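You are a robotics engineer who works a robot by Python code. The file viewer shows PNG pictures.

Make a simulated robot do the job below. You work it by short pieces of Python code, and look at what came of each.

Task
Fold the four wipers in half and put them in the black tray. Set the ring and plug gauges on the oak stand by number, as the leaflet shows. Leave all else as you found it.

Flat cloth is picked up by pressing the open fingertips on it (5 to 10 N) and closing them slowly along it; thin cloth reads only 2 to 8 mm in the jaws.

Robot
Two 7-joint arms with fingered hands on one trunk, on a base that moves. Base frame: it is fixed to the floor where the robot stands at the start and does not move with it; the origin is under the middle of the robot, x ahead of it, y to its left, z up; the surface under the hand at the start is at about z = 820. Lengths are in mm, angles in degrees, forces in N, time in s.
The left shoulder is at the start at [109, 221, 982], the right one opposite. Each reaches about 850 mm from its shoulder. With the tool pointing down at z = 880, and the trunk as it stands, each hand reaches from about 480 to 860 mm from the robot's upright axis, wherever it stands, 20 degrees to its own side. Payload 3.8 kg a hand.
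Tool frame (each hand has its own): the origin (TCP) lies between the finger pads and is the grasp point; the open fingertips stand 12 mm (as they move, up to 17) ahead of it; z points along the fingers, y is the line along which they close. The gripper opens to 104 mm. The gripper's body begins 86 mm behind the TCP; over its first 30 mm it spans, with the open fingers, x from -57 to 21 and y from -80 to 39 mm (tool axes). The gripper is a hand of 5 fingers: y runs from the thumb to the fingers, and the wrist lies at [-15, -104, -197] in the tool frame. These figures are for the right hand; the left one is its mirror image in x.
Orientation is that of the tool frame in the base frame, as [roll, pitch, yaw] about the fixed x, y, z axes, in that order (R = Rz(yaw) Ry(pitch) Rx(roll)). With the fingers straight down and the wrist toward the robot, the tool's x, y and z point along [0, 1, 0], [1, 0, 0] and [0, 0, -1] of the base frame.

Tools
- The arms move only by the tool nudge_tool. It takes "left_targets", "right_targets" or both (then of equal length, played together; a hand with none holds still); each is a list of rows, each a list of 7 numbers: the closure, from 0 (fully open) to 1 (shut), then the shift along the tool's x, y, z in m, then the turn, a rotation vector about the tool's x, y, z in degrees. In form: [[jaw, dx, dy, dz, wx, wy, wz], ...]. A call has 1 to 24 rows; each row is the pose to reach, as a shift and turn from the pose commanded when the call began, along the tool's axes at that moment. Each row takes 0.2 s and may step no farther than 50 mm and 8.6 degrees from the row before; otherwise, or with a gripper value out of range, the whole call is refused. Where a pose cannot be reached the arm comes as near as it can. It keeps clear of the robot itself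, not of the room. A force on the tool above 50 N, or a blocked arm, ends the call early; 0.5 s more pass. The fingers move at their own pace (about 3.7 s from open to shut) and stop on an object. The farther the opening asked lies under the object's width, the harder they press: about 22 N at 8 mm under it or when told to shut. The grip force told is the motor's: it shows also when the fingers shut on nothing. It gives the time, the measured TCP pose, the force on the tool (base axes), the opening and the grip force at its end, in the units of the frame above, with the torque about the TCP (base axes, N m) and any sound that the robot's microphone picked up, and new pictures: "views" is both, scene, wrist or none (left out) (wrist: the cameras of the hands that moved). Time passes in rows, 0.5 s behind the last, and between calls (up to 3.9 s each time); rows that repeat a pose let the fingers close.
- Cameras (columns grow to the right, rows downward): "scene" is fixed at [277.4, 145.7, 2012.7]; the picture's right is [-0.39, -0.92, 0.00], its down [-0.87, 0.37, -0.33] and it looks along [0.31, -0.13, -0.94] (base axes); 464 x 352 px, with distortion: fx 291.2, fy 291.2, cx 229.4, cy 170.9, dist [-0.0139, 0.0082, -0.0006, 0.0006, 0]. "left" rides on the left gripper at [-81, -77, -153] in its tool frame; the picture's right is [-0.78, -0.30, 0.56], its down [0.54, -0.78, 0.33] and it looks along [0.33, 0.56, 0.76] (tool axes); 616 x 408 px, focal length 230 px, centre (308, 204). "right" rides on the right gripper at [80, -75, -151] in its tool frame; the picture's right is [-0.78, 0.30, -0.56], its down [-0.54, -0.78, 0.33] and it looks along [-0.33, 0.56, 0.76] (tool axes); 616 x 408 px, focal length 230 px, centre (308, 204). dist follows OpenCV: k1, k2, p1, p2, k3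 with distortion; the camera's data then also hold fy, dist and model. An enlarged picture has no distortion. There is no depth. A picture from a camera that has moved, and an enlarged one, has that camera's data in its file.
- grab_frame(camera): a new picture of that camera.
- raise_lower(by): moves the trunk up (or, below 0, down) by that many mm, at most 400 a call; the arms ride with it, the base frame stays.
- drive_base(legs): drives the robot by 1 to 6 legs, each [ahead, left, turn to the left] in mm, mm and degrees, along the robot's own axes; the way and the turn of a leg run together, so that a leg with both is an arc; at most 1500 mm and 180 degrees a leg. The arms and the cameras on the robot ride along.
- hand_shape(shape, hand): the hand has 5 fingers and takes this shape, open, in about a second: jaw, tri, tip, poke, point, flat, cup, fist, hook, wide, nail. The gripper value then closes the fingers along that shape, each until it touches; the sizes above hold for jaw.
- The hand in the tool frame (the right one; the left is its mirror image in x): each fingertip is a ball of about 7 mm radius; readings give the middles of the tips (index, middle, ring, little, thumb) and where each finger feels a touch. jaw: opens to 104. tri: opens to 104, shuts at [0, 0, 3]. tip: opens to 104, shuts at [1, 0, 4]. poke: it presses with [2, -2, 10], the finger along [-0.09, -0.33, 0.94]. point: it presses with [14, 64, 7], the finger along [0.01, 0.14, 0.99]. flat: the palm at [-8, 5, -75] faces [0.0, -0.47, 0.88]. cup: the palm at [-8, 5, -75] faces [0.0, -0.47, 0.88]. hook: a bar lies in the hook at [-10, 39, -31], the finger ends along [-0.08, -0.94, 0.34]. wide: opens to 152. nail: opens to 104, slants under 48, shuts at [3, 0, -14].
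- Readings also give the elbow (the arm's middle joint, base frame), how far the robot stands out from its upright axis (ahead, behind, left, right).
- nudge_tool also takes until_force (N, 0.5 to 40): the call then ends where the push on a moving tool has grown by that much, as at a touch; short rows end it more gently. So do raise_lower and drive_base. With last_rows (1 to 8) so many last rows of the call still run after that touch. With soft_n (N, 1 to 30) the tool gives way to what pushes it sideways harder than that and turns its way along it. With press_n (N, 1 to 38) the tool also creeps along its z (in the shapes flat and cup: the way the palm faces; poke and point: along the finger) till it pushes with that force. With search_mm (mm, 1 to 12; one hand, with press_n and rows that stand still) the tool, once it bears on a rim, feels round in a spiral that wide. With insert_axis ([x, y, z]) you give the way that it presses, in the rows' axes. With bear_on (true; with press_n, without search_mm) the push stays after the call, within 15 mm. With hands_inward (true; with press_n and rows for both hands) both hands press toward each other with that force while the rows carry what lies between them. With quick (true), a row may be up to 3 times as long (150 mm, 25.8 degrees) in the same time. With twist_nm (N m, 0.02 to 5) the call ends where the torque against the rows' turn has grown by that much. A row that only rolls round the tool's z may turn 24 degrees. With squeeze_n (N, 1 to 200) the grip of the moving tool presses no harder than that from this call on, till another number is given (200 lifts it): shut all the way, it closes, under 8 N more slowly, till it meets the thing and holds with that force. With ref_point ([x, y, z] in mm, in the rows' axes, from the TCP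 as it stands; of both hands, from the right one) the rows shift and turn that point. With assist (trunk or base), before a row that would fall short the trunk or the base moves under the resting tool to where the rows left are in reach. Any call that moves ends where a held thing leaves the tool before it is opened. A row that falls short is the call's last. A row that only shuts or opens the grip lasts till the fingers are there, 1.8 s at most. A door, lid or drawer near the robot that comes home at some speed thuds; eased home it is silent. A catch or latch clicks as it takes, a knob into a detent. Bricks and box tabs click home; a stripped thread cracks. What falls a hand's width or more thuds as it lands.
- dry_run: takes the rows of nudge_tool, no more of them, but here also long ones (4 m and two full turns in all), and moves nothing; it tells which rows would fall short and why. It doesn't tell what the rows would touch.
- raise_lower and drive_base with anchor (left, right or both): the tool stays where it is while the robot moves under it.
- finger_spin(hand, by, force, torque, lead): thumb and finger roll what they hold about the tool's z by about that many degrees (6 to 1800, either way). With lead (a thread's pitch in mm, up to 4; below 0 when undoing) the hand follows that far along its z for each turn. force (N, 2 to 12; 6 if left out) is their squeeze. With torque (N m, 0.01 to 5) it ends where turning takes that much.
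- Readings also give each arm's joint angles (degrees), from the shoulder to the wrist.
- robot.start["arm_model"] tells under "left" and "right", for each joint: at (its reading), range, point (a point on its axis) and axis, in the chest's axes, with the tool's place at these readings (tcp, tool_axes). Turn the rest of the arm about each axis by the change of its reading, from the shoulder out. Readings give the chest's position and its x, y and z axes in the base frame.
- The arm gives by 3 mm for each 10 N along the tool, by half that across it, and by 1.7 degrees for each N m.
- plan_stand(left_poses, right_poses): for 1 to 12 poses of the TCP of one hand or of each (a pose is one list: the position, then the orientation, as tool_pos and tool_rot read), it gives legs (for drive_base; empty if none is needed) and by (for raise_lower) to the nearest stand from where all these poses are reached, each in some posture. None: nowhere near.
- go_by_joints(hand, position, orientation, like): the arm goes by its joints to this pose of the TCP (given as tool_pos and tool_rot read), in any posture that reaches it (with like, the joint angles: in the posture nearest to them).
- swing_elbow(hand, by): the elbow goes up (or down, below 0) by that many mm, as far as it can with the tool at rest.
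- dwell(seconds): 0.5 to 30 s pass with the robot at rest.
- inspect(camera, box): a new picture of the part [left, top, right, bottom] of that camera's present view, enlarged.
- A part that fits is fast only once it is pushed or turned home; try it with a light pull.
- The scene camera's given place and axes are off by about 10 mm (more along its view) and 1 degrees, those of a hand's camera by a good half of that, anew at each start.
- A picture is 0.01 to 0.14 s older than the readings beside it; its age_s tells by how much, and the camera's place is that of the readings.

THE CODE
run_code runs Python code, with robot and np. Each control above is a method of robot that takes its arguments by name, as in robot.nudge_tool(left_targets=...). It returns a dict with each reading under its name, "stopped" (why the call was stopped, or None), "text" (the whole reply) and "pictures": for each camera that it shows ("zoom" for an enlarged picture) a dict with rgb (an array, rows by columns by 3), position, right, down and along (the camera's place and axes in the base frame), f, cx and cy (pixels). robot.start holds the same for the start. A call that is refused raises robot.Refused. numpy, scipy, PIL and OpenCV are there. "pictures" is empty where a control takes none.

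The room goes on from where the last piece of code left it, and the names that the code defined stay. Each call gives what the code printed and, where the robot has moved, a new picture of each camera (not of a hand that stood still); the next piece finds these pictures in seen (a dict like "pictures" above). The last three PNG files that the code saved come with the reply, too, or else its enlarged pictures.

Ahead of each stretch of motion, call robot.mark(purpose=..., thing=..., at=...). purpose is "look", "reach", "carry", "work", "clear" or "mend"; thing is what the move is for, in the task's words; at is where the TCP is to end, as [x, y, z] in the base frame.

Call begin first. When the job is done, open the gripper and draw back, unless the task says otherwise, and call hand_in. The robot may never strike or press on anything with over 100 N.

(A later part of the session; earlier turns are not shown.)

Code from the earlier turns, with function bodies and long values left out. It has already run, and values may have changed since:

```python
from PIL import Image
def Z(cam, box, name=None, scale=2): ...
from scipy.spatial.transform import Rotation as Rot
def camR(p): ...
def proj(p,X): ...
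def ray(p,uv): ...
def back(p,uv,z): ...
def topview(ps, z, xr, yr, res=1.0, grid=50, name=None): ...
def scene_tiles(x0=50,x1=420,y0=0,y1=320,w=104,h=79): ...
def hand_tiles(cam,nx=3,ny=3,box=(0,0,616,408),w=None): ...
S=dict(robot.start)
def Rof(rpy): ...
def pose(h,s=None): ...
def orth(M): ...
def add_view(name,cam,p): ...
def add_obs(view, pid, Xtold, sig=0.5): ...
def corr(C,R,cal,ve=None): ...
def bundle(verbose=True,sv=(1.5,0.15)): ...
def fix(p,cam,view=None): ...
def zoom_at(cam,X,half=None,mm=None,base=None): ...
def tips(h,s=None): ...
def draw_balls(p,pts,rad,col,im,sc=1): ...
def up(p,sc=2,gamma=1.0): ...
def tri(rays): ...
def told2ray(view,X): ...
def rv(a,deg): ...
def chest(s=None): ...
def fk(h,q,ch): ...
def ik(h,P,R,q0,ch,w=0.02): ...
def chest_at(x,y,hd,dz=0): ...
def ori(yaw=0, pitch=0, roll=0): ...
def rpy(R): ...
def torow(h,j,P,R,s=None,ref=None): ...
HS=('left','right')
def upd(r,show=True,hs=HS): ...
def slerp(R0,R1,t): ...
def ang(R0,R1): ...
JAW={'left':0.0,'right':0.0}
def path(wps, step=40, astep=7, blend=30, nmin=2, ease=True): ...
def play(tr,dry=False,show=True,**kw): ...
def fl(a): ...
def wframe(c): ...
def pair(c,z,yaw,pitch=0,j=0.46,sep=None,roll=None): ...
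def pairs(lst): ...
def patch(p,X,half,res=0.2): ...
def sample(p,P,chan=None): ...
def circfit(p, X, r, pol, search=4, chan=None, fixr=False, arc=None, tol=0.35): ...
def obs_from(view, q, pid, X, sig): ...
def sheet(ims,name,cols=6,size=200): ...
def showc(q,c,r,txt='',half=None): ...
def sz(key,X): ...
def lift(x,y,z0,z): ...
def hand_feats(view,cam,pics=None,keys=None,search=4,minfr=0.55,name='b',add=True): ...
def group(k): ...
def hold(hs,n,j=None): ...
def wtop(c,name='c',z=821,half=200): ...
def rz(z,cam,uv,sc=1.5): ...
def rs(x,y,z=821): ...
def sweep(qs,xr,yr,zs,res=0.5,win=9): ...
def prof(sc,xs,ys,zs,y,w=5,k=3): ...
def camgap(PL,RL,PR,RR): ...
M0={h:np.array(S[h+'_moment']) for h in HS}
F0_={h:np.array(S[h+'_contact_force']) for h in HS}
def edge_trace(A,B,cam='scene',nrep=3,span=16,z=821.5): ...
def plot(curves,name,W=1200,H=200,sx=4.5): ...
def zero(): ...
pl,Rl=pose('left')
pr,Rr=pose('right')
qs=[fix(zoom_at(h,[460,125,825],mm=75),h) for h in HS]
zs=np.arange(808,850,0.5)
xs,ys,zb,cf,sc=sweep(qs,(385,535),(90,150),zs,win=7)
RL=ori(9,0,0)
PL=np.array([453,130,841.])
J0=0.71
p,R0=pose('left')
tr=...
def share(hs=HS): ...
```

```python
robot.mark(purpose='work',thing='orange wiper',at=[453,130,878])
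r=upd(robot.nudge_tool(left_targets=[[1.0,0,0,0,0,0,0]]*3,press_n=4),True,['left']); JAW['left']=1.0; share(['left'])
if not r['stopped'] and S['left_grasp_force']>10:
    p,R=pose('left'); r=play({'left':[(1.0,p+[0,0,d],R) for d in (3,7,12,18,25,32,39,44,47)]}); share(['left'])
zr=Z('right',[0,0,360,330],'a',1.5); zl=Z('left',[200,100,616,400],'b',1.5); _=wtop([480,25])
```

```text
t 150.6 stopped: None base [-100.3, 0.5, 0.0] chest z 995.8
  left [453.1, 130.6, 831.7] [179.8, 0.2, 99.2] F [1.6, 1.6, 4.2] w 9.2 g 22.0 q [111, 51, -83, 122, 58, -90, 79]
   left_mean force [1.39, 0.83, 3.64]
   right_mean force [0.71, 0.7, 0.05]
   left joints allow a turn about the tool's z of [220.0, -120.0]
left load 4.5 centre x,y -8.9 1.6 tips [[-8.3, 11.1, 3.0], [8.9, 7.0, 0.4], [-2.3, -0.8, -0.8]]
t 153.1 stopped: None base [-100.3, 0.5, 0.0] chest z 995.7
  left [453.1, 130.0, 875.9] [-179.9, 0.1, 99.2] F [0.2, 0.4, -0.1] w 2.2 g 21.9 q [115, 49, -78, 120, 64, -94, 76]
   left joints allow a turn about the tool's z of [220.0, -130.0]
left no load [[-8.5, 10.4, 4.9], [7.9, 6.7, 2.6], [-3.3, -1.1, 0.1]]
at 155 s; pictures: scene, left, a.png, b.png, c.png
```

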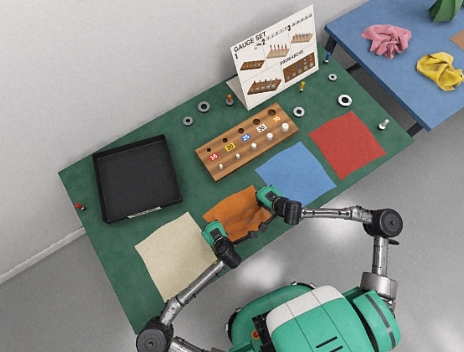

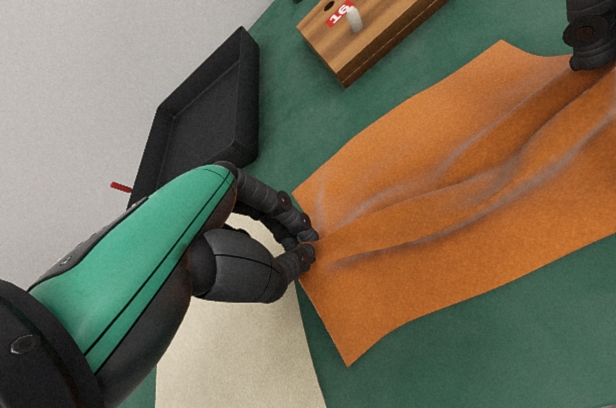

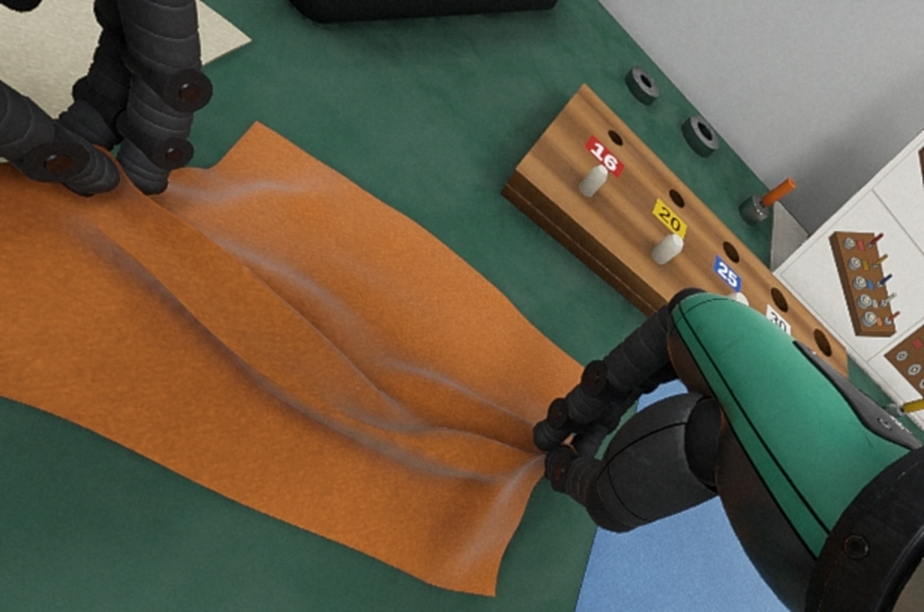

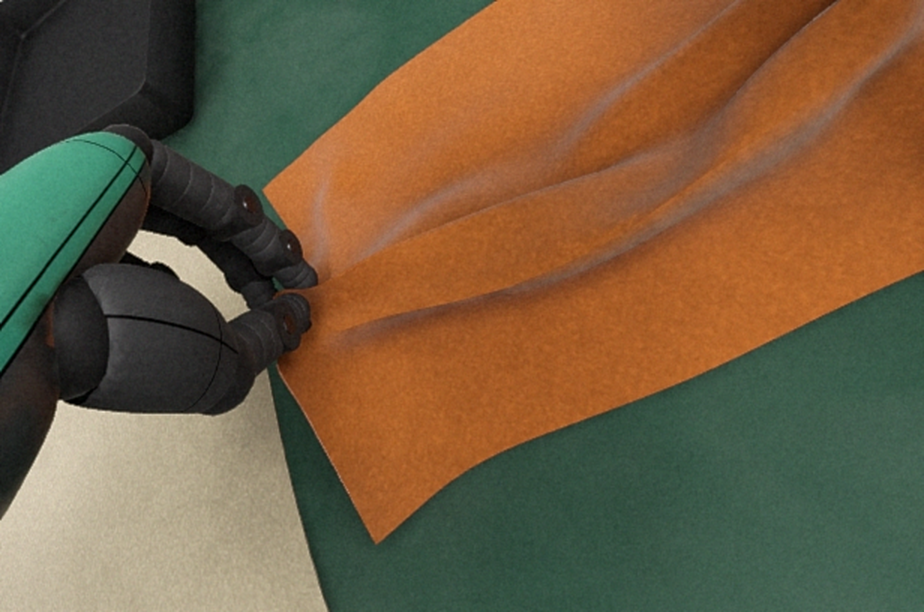

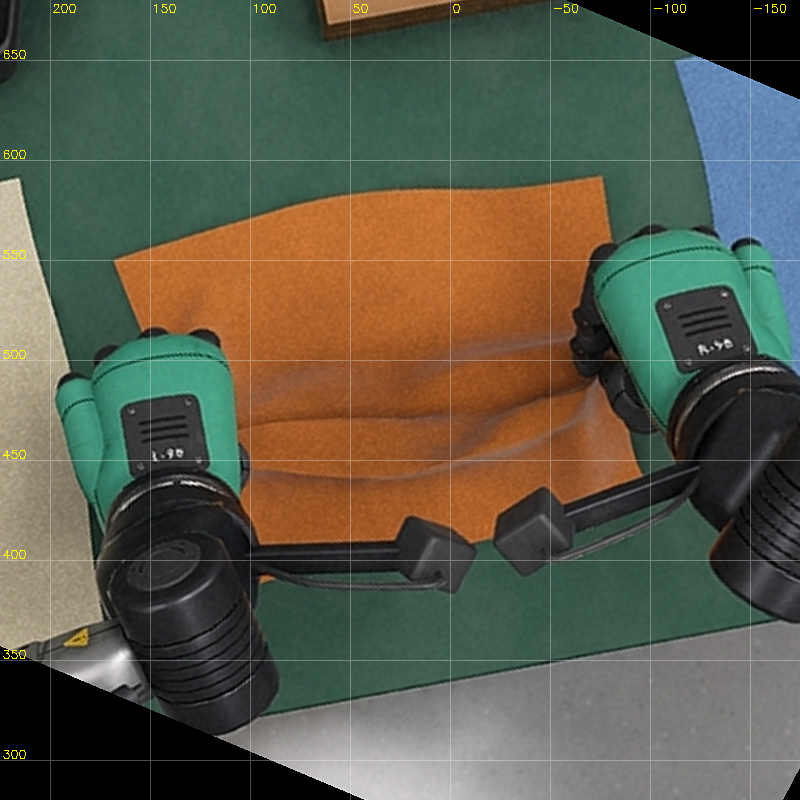

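```python
robot.mark(purpose='mend',thing='orange wiper',at=[410,-66,858])
p,R0=pose('right')
R1=ori(12,0,5)
tr=path({'right':[(1.0,[505,-66,872],R1),(1.0,[520,-64,848],R1)]},step=12,astep=3,blend=10)
tr['right']+= [(0.8,np.array([520,-64,849.]),R1),(0.7,np.array([520,-64,853.]),R1)]
r=play(tr)
p,R0=pose('right'); RRd=ori(10,-15,6); 
tr=path({'right':[(0.5,p+[-6,0,40],slerp(R0,RRd,0.3)),(0.0,[430,-66,888],RRd)]},step=18,astep=4,blend=12)
pl,Rl=pose('left'); print([round(camgap(pl,Rl,b[1],b[2])) for b in tr['right']])
r=play(tr); print(tips('right')[[0,1,4]])
zr=Z('right',[0,0,420,330],'a',1.5); _=wtop([480,25])
```

```text
t 157.6 stopped: None base [-100.3, 0.5, 0.0] chest z 996.7
  right [520.6, -64.0, 853.1] [179.9, -5.3, 102.0] F [0.4, 0.3, 0.3] w 29.4 g 0.1 q [110, 41, -79, 103, 66, -73, 54]
   right joints allow a turn about the tool's z of [130.0, -130.0]
[26, 26, 31, 29, 24, 19, 17, 16, 15]
t 160.0 stopped: None base [-100.3, 0.5, 0.0] chest z 995.7
  right [429.2, -66.1, 887.8] [-165.1, -5.4, 98.3] F [0.7, 0.6, 0.2] w 96.1 g 0.0 q [115, 41, -75, 109, 82, -90, 60]
   right joints allow a turn about the tool's z of [120.0, -130.0]
[[479.4 -49.2 870.4]
 [484.8 -65.2 868.5]
 [373.6 -76.7 902.5]]
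at 161 s; pictures: scene, right, a.png, c.png
```

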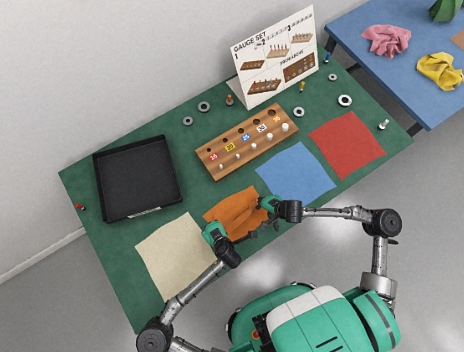

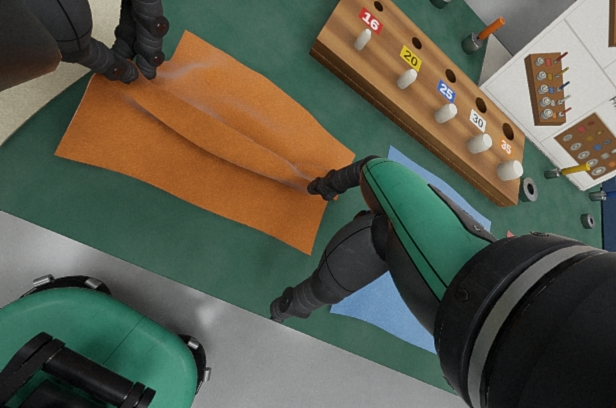

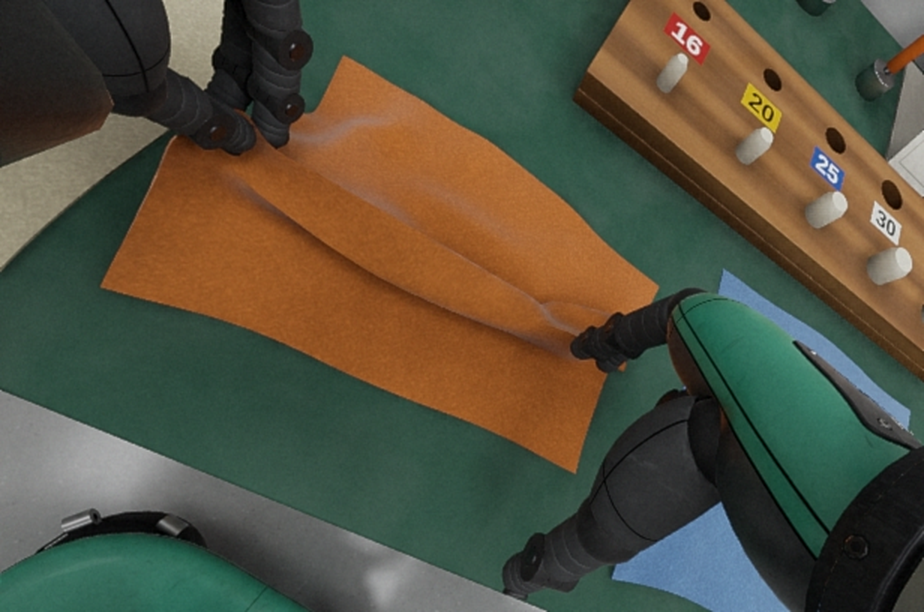

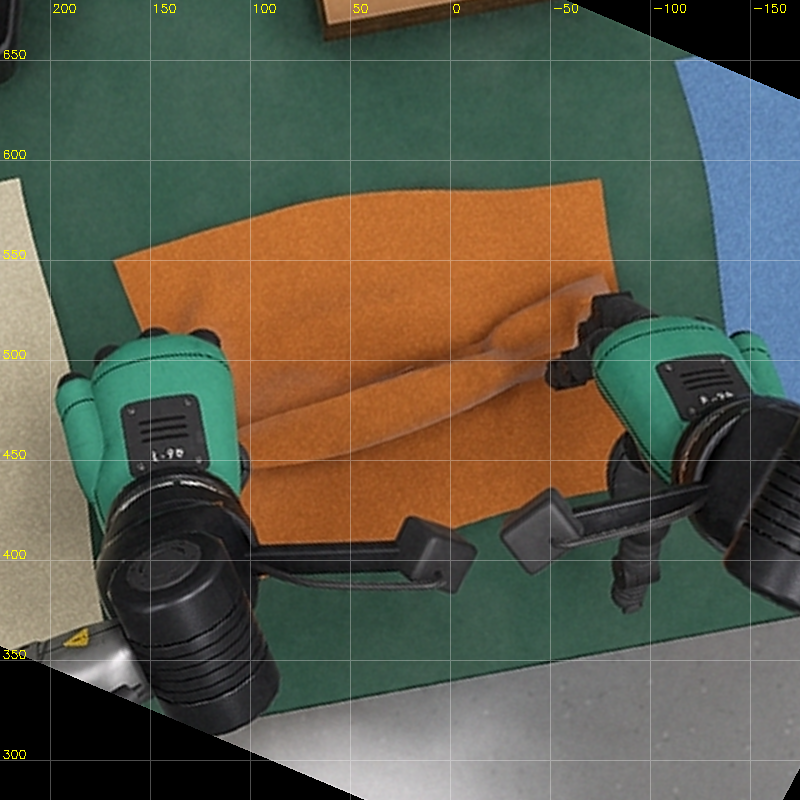

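```python
zl=Z('left',[440,0,616,200],'a',1.5); zr=Z('right',[230,130,380,280],'b',1.5)
qs=[fix(zoom_at(h,[515,-30,835],mm=75),h) for h in HS]; zs=np.arange(808,880,0.5)
xs,ys,zb,cf,sc=sweep(qs,(440,590),(-70,10),zs,win=7)
Image.fromarray(np.vstack([prof(sc,xs,ys,zs,y,8) for y in (-45,-20)])).save('c.png')
```

```text
at 166 s; pictures: a.png, b.png, c.png
```

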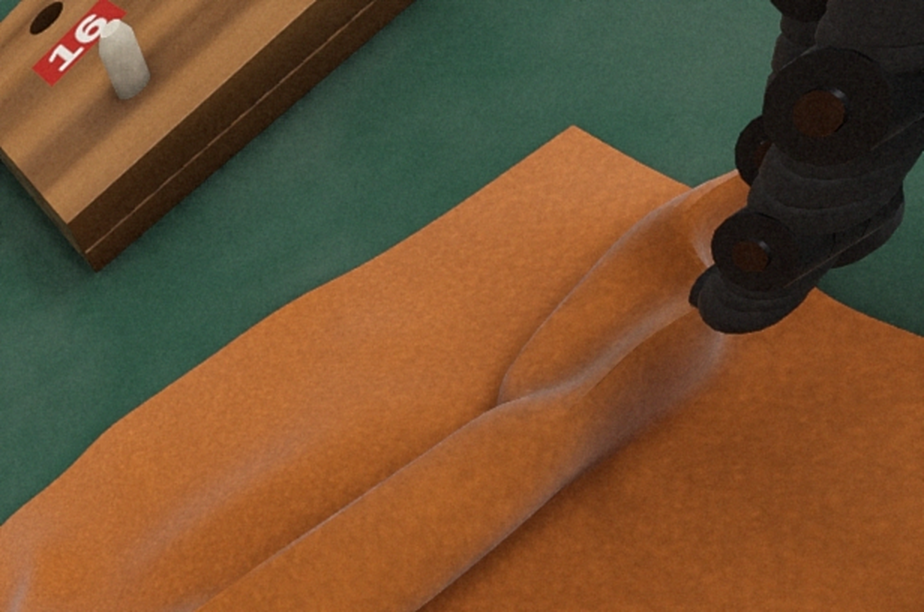

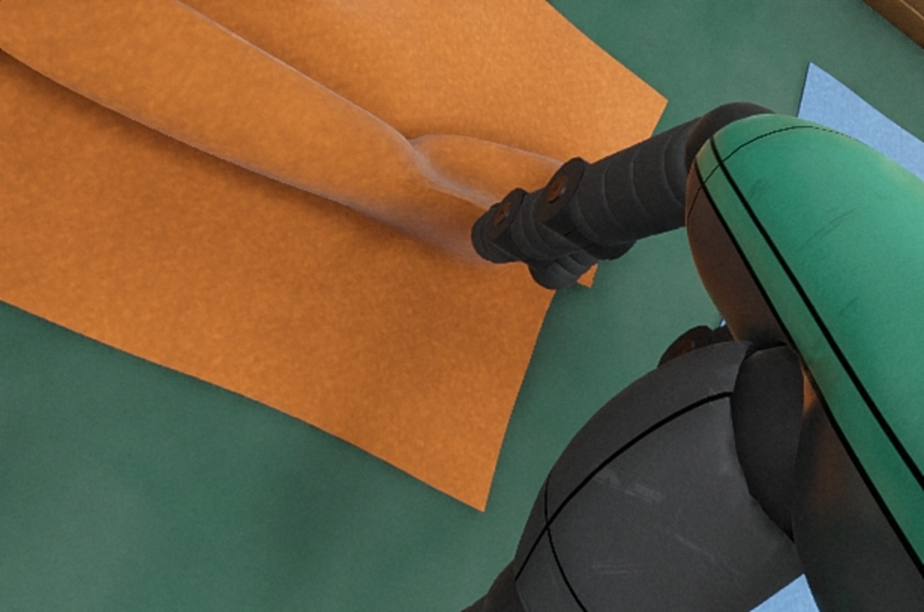

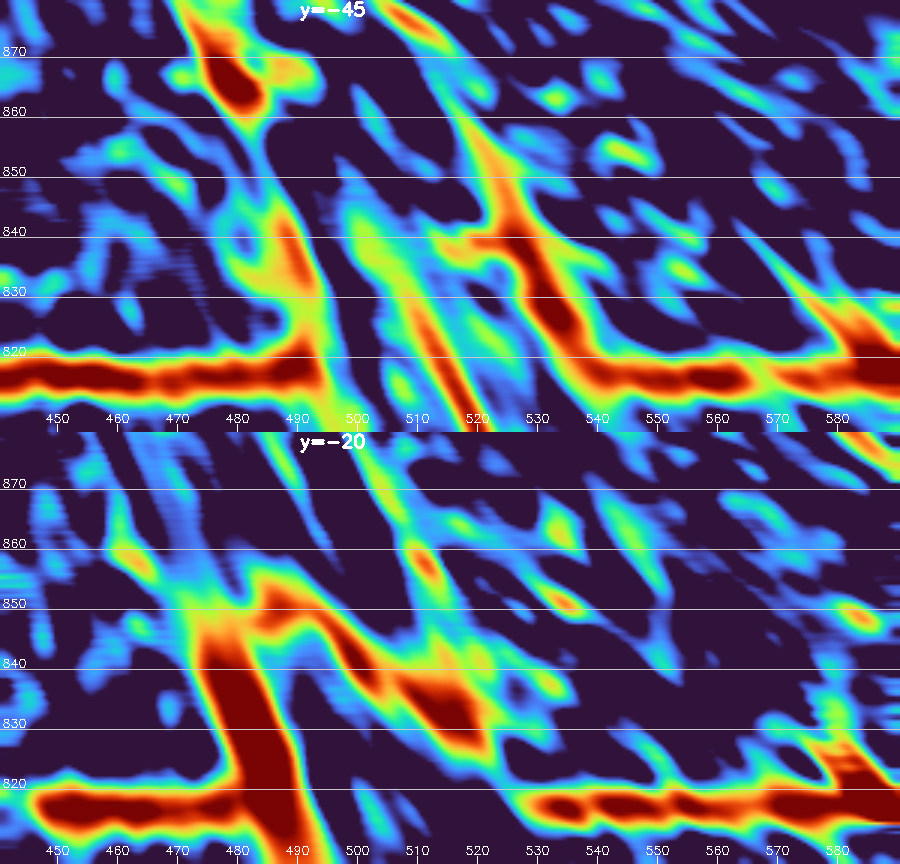

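```python
def pad_drag(h,start,delta,R,press=6,jaw=0):
    m=np.array(S[h+'_fingertips'][1]); P=np.array([start[0],start[1],836.])-R@m
    r=play(path({h:[(jaw,P+[0,0,10],R),(jaw,P,R)]},step=14,astep=4,blend=8),show=False)
    d=np.array([delta[0],delta[1],0.]); n=max(4,int(np.linalg.norm(d)/7)); ts=[0.5*(1-np.cos(np.pi*i/n))*0.5+0.5*i/n for i in range(1,n+1)]
    Pd=P-[0,0,7]
    rows=[torow(h,jaw,P-[0,0,7*k],R) for k in (0.5,0.9,1,1,1)]+[torow(h,jaw,Pd+d*t,R) for t in ts]
    return upd(robot.nudge_tool(**{h+'_targets':rows},press_n=press),True,[h])
robot.mark(purpose='mend',thing='orange wiper',at=[355,-76,847])
r=pad_drag('right',(457,-66),(-45,-5),RRd)
zl=Z('left',[400,0,616,220],'a',1.5); zr=Z('right',[100,0,420,260],'b',1.5); _=wtop([480,25])
```

```text
t 170.5 stopped: None base [-100.4, 0.5, 0.0] chest z 995.3
  right [356.9, -72.2, 847.8] [-165.1, -5.8, 98.3] F [1.6, 0.3, 1.8] w 95.6 g 0.0 q [111, 49, -75, 127, 81, -89, 70]
   right joints allow a turn about the tool's z of [140.0, -210.0]
at 172 s; pictures: scene, right, a.png, b.png, c.png
```

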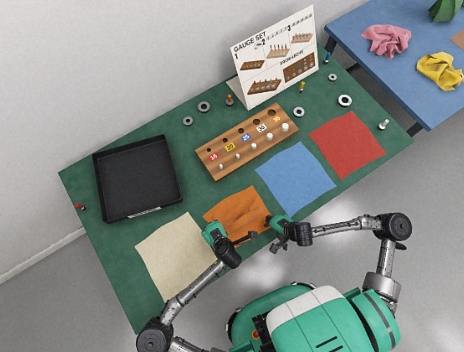

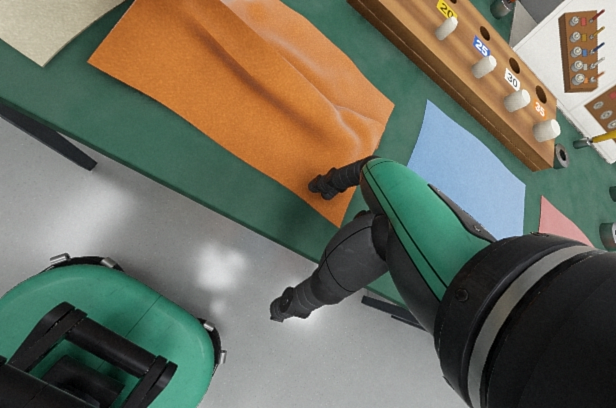

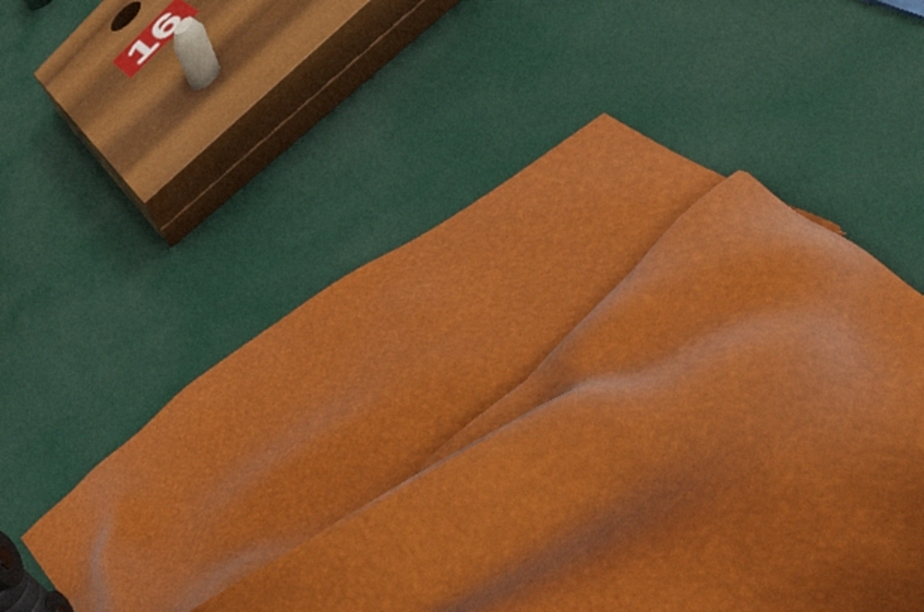

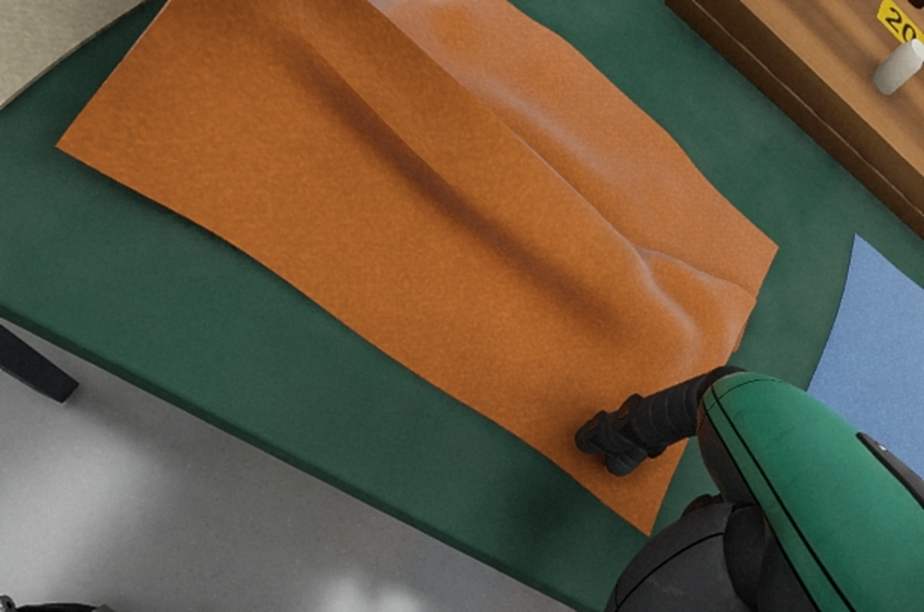

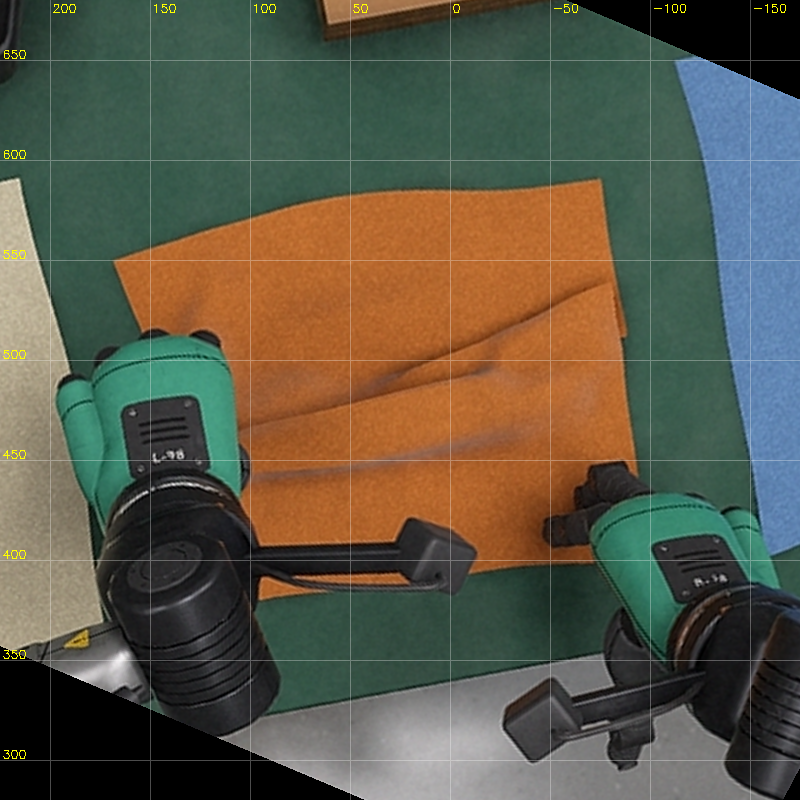

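```python
p,R=pose('right'); d=np.array([-42,-3,0.])
rows=[torow('right',0,p-[0,0,0.6]+d*t,R) for t in (0,0.06,0.18,0.34,0.5,0.66,0.82,0.94,1.0)]
r=upd(robot.nudge_tool(right_targets=rows,press_n=7),True,['right'])
zl=Z('left',[400,0,616,220],'a',1.5); zr=Z('right',[100,0,420,260],'b',1.5); _=wtop([480,25])
```

```text
t 178.8 stopped: None base [-100.3, 0.5, 0.0] chest z 995.3
  right [315.6, -75.4, 847.4] [-165.5, -5.7, 98.2] F [3.1, 0.6, 3.9] w 95.9 g 0.1 q [111, 52, -74, 136, 82, -90, 75]
   right joints allow a turn about the tool's z of [140.0, -230.0]
at 181 s; pictures: scene, right, a.png, b.png, c.png
```

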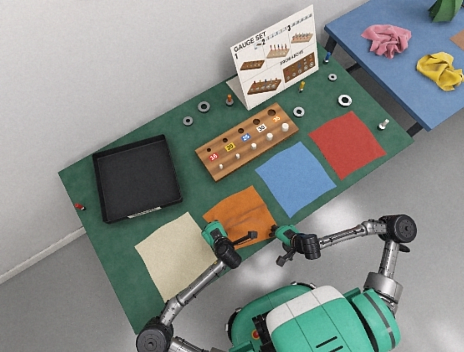

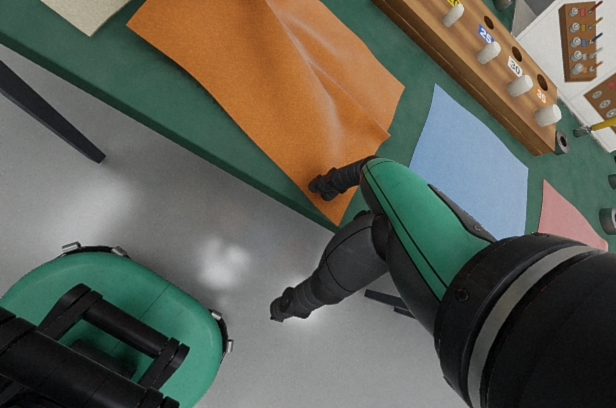

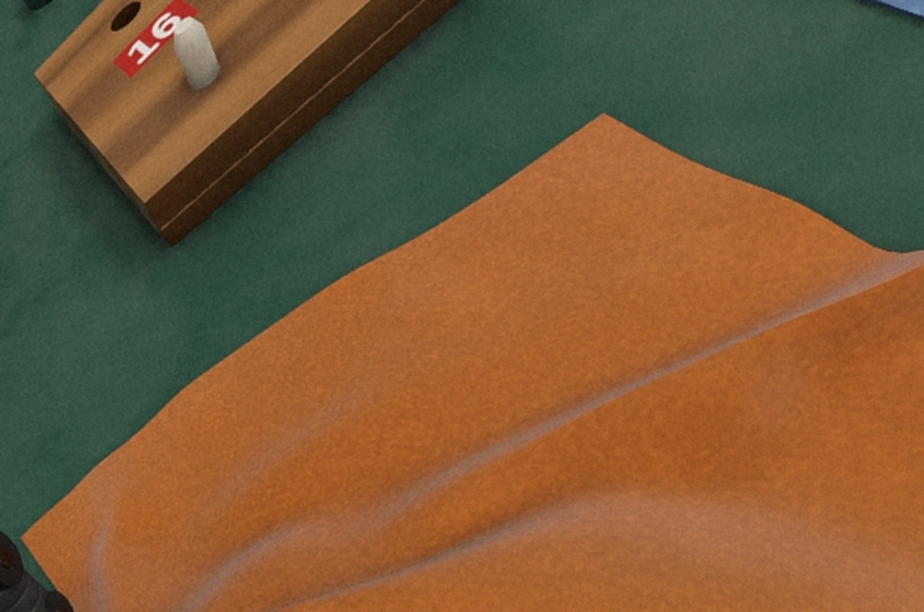

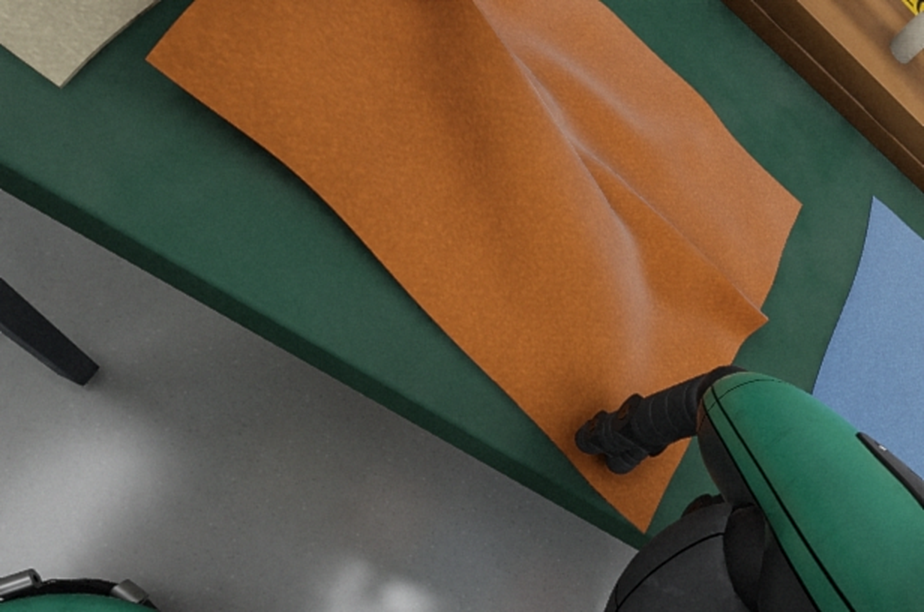

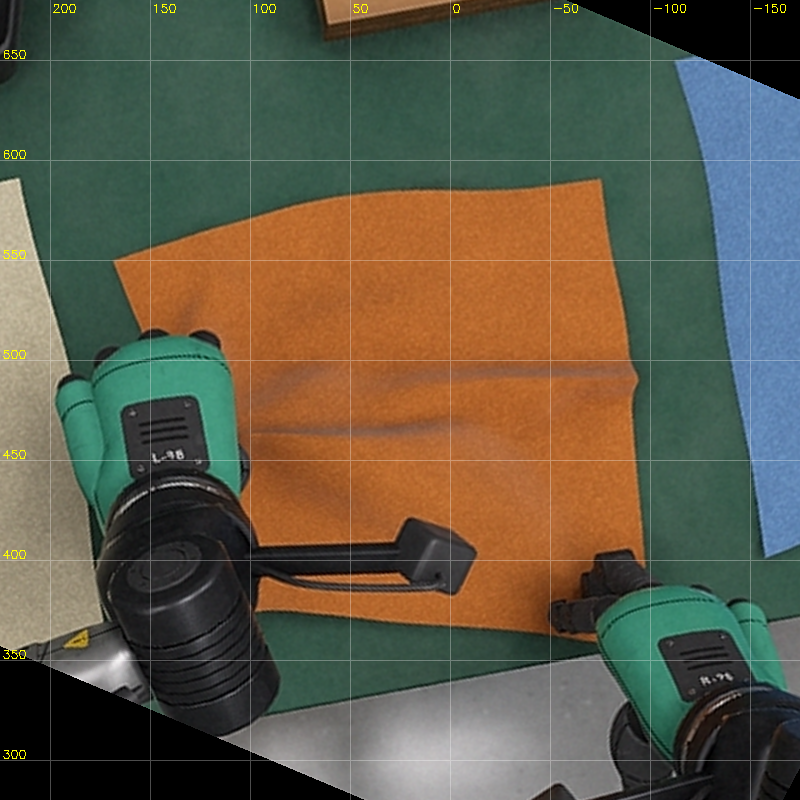

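```python
robot.mark(purpose='mend',thing='orange wiper',at=[481,-70,832])
RR=ori(4,0,0.5); PR=np.array([481,-70,841.]); J0=0.67
pl,Rl=pose('left'); Rl2=ori(5,0,-8); p,R0=pose('right')
tr=path({'right':[(0.05,p+[4,0,22],slerp(R0,RR,0.15)),(J0,PR+[-4,0,18],RR),(J0,PR,RR)],'left':[(1.0,pl,slerp(Rl,Rl2,0.3)),(1.0,pl,Rl2),(1.0,pl,Rl2)]},step=24,astep=5,blend=12)
print([round(camgap(a[1],a[2],b[1],b[2])) for a,b in zip(tr['left'],tr['right'])])
r=play(tr); zero()
r=upd(robot.nudge_tool(right_targets=[torow('right',J0,PR-[0,0,d],RR) for d in (4,7,8.5,8.5,8.5,8.5,8.5)],press_n=5,squeeze_n=200),True,['right'])
share(['right'])
zl=Z('left',[440,40,616,220],'a',1.5); zr=Z('right',[220,170,390,340],'b',1.5)
```

```text
[89, 87, 74, 59, 45, 34, 25, 22, 24, 30, 35]
t 183.8 stopped: None base [-100.3, 0.5, 0.0] chest z 997.1
  right [479.5, -69.5, 837.7] [-179.4, -0.6, 94.2] F [0.3, 0.4, 0.2] w 34.8 g 0.0 q [110, 41, -80, 113, 60, -84, 67]
  left [452.6, 129.9, 876.8] [179.9, 7.8, 95.0] F [0.3, 0.2, 0.0] w 2.2 g 21.6 q [111, 56, -75, 122, 66, -84, 73]
   left joints allow a turn about the tool's z of [220.0, -140.0]
   right joints allow a turn about the tool's z of [140.0, -200.0]
t 185.5 stopped: None base [-100.3, 0.5, 0.0] chest z 997.1
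  right [481.0, -69.7, 832.4] [179.9, -0.6, 94.1] F [0.1, 0.1, 5.2] w 35.1 g 0.0 q [109, 41, -80, 113, 58, -83, 67]
   left_mean force [0.18, 0.25, 0.26]
   right_mean force [-0.04, 0.09, 7.04]
   right joints allow a turn about the tool's z of [140.0, -200.0]
right load 5.0 centre x,y -7.0 -34.1 tips [[9.3, 23.5, 2.8], [-9.3, 24.0, 2.7], [-0.4, -26.6, 3.6]]
at 187 s; pictures: scene, right, left, a.png, b.png
```

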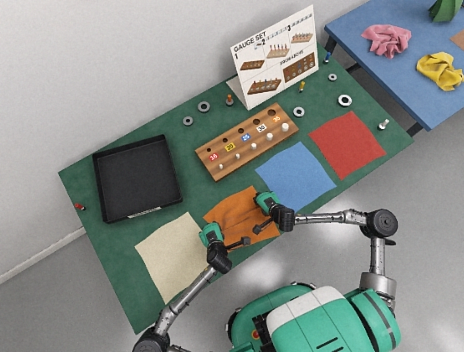

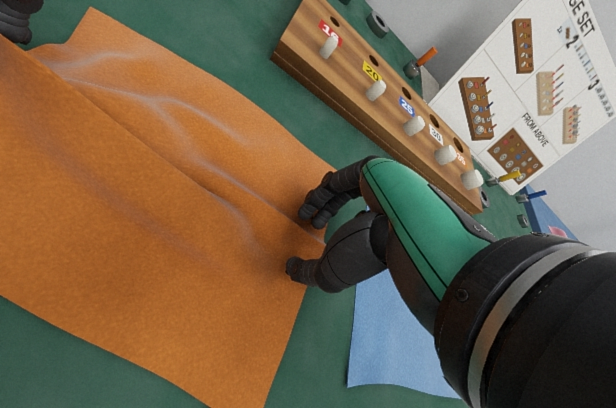

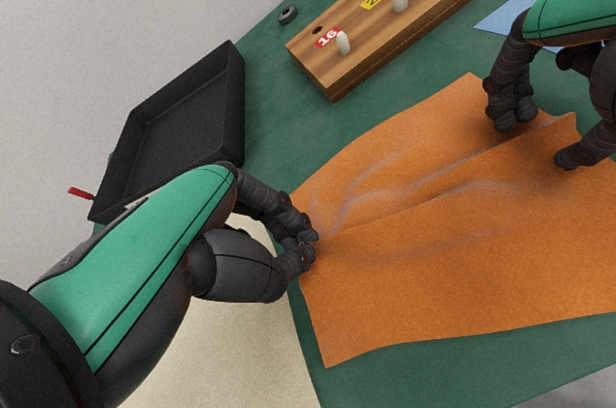

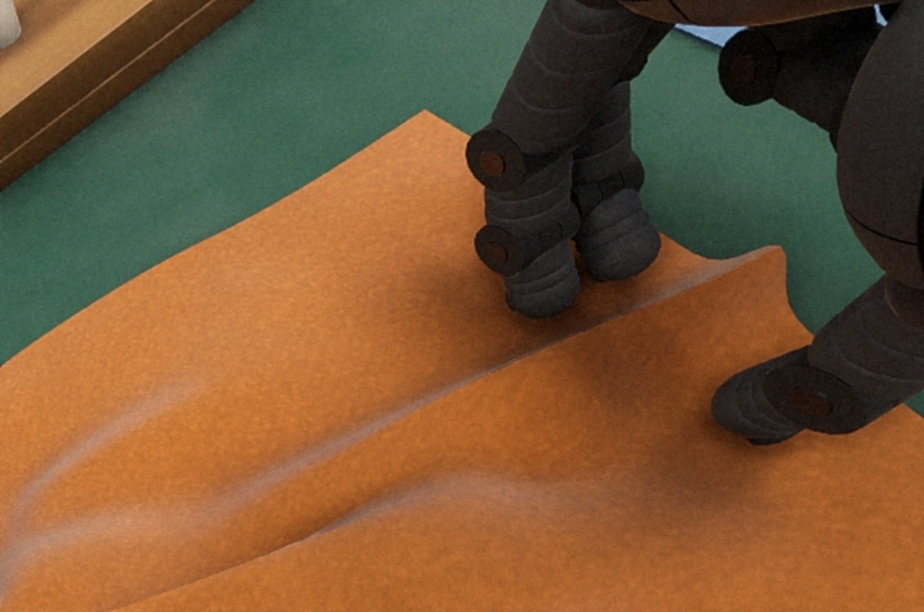

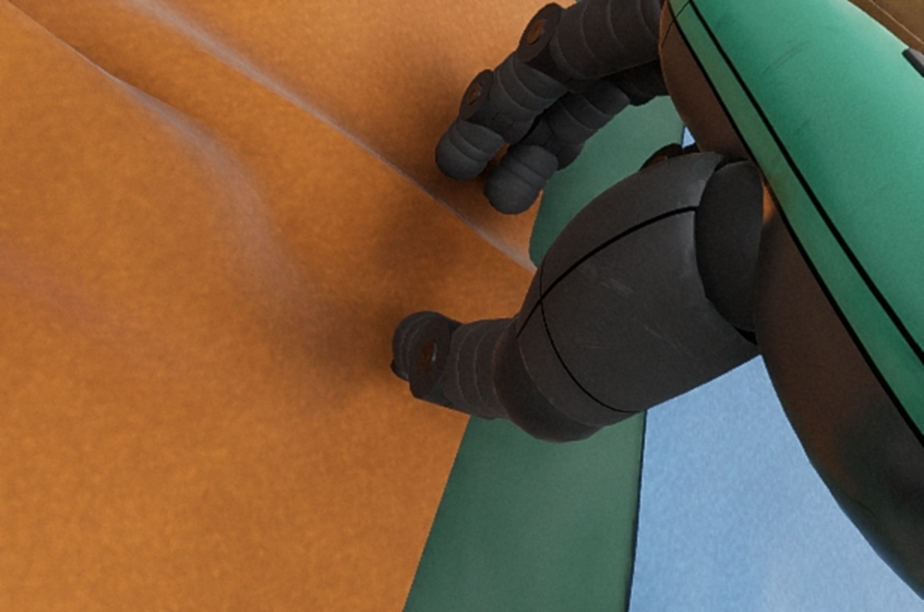

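```python
robot.mark(purpose='work',thing='orange wiper',at=[481,-70,832])
rows=[[J0,0,0,0,a,0,0] for a in (1.2,2.4,2.4,2.4)]
print(rpy(RR@Rot.from_rotvec(np.radians([2.4,0,0])).as_matrix()),rpy(ori(4,-2.4,0.5)))
r=upd(robot.nudge_tool(right_targets=rows,press_n=5),True,['right']); share(['right'])
```

```text
[-177.6, -0.49999999999999434, 94.0] [-177.59990871874234, -0.49956140393034426, 93.97906164254906]
t 188.3 stopped: None base [-100.3, 0.5, 0.0] chest z 997.2
  right [481.1, -69.6, 833.1] [-178.1, -0.8, 94.0] F [0.9, -0.3, 5.4] w 35.1 g 0.1 q [109, 41, -80, 111, 60, -84, 66]
   left_mean force [0.17, 0.23, 0.31]
   right_mean force [1.03, -0.27, 5.32]
   right joints allow a turn about the tool's z of [140.0, -160.0]
right load 5.2 centre x,y -1.5 14.4 tips [[9.3, 23.5, 2.8], [-9.0, 23.9, 4.1], [-1.4, -24.1, 3.0]]
at 188 s; pictures: scene
```

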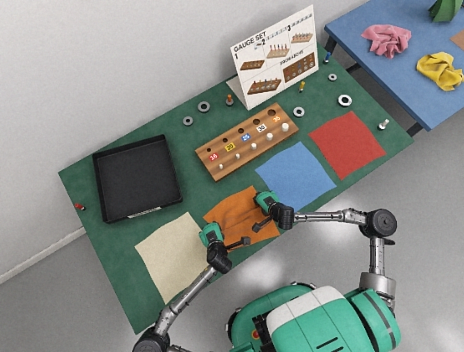

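```python
r=upd(robot.nudge_tool(right_targets=[[1.0,0,0,0,-0.3,0,0]]*3,press_n=4.5),True,['right']); JAW['right']=1.0; share(['right'])
zl=Z('left',[440,40,616,220],'b',1.5)
if not r['stopped'] and S['right_grasp_force']>10:
    p,R=pose('right'); R2=ori(5,0,7); r=play({'right':[(1.0,p+[0,0,d],slerp(R,R2,max(0,d-7)/40)) for d in (3,7,12,18,25,32,39,44,47)]}); share(['right'])
zr=Z('right',[0,0,420,380],'a',1.5);  _=wtop([480,25])
```

```text
t 191.1 stopped: None base [-100.3, 0.5, 0.0] chest z 997.1
  right [481.6, -69.4, 833.3] [-178.3, -0.5, 94.0] F [3.4, 0.5, 4.3] w 18.9 g 0.1 q [109, 41, -80, 111, 60, -84, 66]
   left_mean force [0.27, 0.13, 0.21]
   right_mean force [3.19, 0.24, 4.45]
   right joints allow a turn about the tool's z of [140.0, -160.0]
right load 4.2 centre x,y -10.2 1.0 tips [[9.8, 20.7, 4.0], [-9.2, 14.6, 3.8], [-0.3, -15.9, 2.8]]
at 193 s; pictures: scene, right, b.png, a.png, c.png
```

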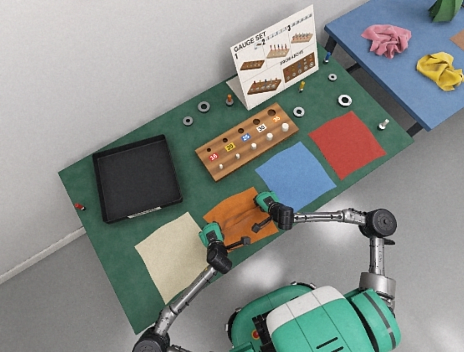

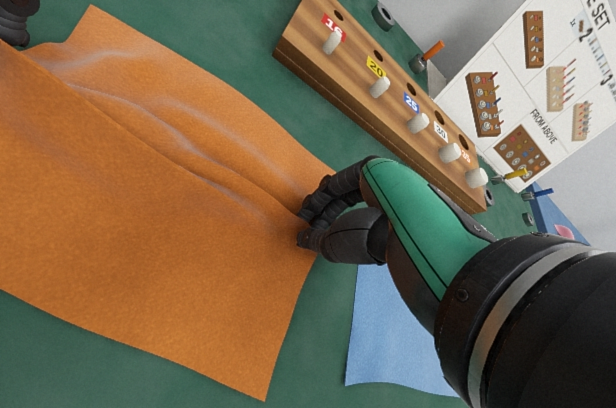

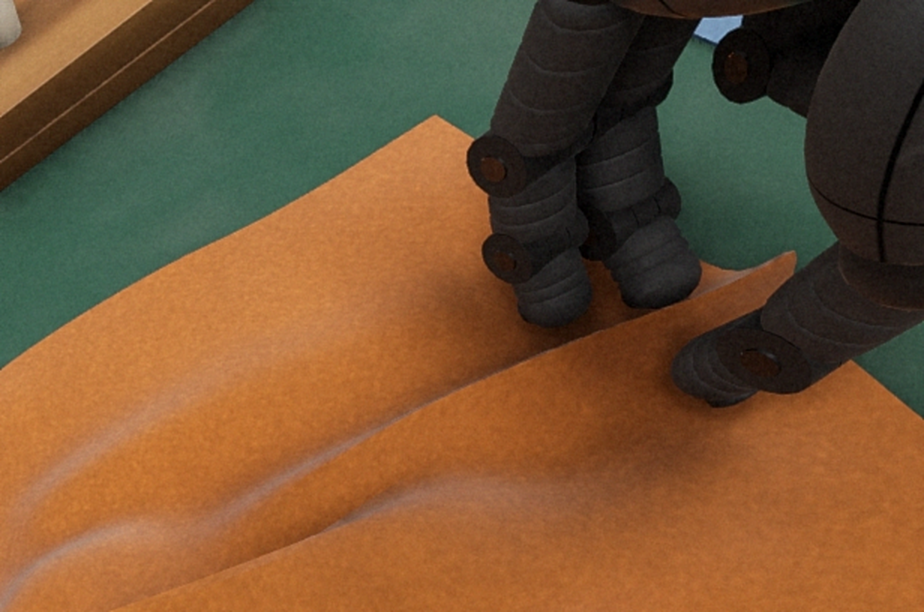

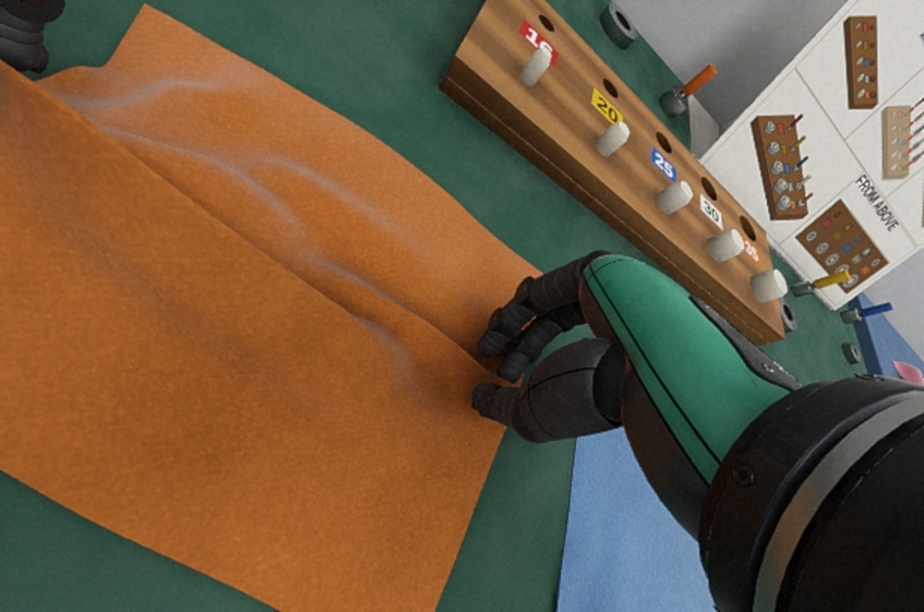

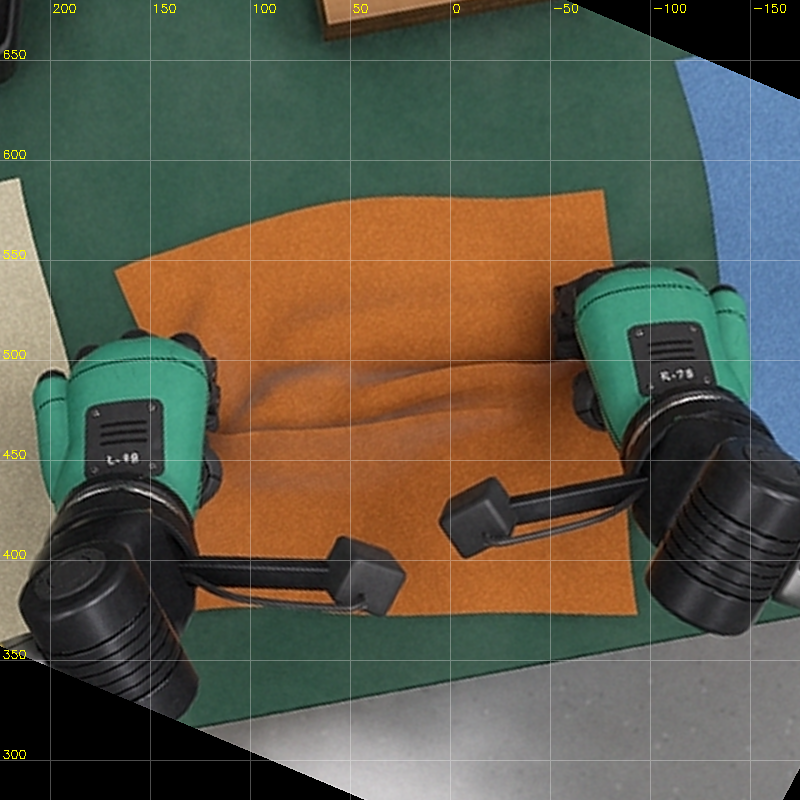

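```python
r=upd(robot.nudge_tool(right_targets=[[1.0,0,0,0,-0.5,0,0]]*4,press_n=2),True,['right']); share(['right'])
zl=Z('left',[440,40,616,220],'b',1.5)
```

```text
t 195.9 stopped: None base [-100.3, 0.5, 0.0] chest z 997.1
  right [480.7, -69.2, 833.8] [-178.4, -0.6, 94.1] F [0.0, 0.4, 1.9] w 4.1 g 21.5 q [109, 41, -80, 112, 60, -84, 66]
   left_mean force [0.23, 0.03, 0.25]
   right_mean force [0.1, 0.62, 2.54]
   right joints allow a turn about the tool's z of [140.0, -170.0]
right load 1.7 centre x,y 18.1 -8.3 tips [[7.8, 16.7, 3.2], [-9.4, 13.3, 3.5], [0.0, 1.6, 2.8]]
at 196 s; pictures: scene, b.png
```

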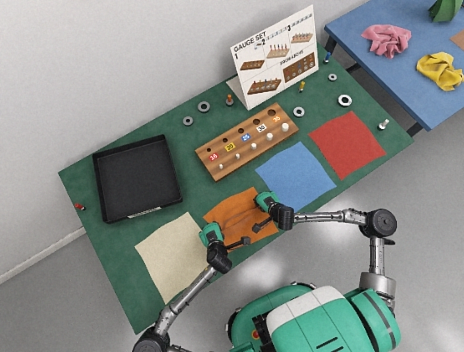

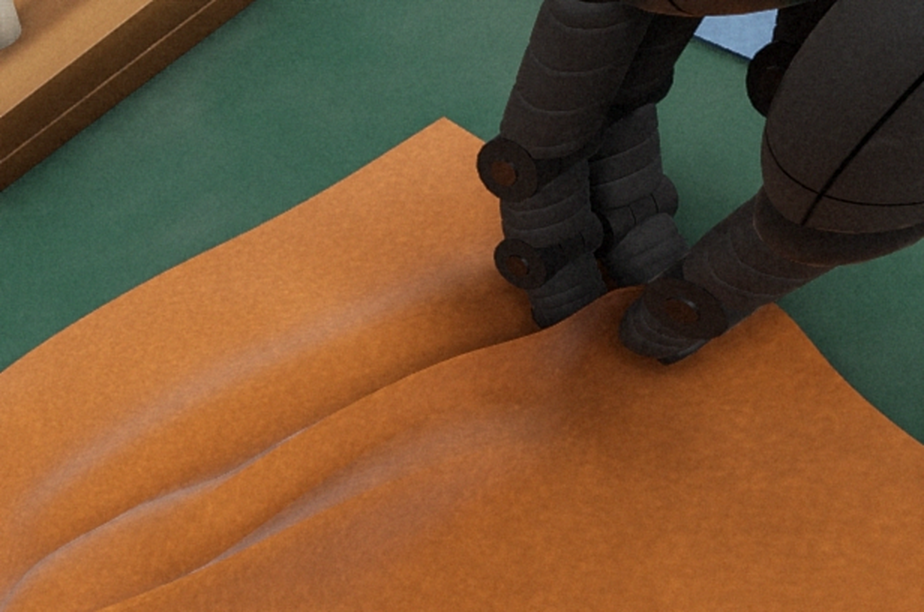

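```python
robot.mark(purpose='carry',thing='orange wiper',at=[470,30,1000])
pl,Rl=pose('left'); pr,Rr=pose('right'); yw=8
tr=path({'left':[(1.0,pl+[0,0,10],Rl),(1.0,[456,129,1000],ori(yw,0,-7))],'right':[(1.0,[pr[0],pr[1],887],ori(6,-1,6)),(1.0,[480,-69,1000],ori(yw,0,7))]},step=20,astep=4,blend=15)
print([round(camgap(a[1],a[2],b[1],b[2])) for a,b in zip(tr['left'],tr['right'])])
r=play(tr); share()
zr=Z('right',[0,0,420,408],'a',1.5); zl=Z('left',[200,0,616,408],'b',1.5); _=wtop([480,25])
```

```text
[36, 33, 34, 37, 37, 36, 35, 35, 35, 34, 34]
t 198.5 stopped: None base [-100.3, 0.5, 0.0] chest z 996.7
  left [455.7, 128.6, 1000.2] [180.0, 6.9, 97.5] F [0.1, 0.0, 0.1] w 1.9 g 22.1 q [124, 47, -69, 110, 77, -97, 69]
  right [480.4, -69.4, 998.6] [180.0, -7.2, 97.9] F [0.5, 0.3, 0.3] w 0.0 g 21.9 q [121, 38, -67, 101, 77, -91, 56]
   left joints allow a turn about the tool's z of [150.0, -110.0]
   right joints allow a turn about the tool's z of [110.0, -120.0]
left no load [[-8.5, 10.4, 4.9], [7.7, 5.9, 1.9], [-3.3, -1.1, 0.1]]
right no load [[7.4, 16.7, 3.5], [-10.9, 13.4, 3.3], [-0.4, 2.3, 2.8]]
at 200 s; pictures: scene, right, left, a.png, b.png, c.png
```

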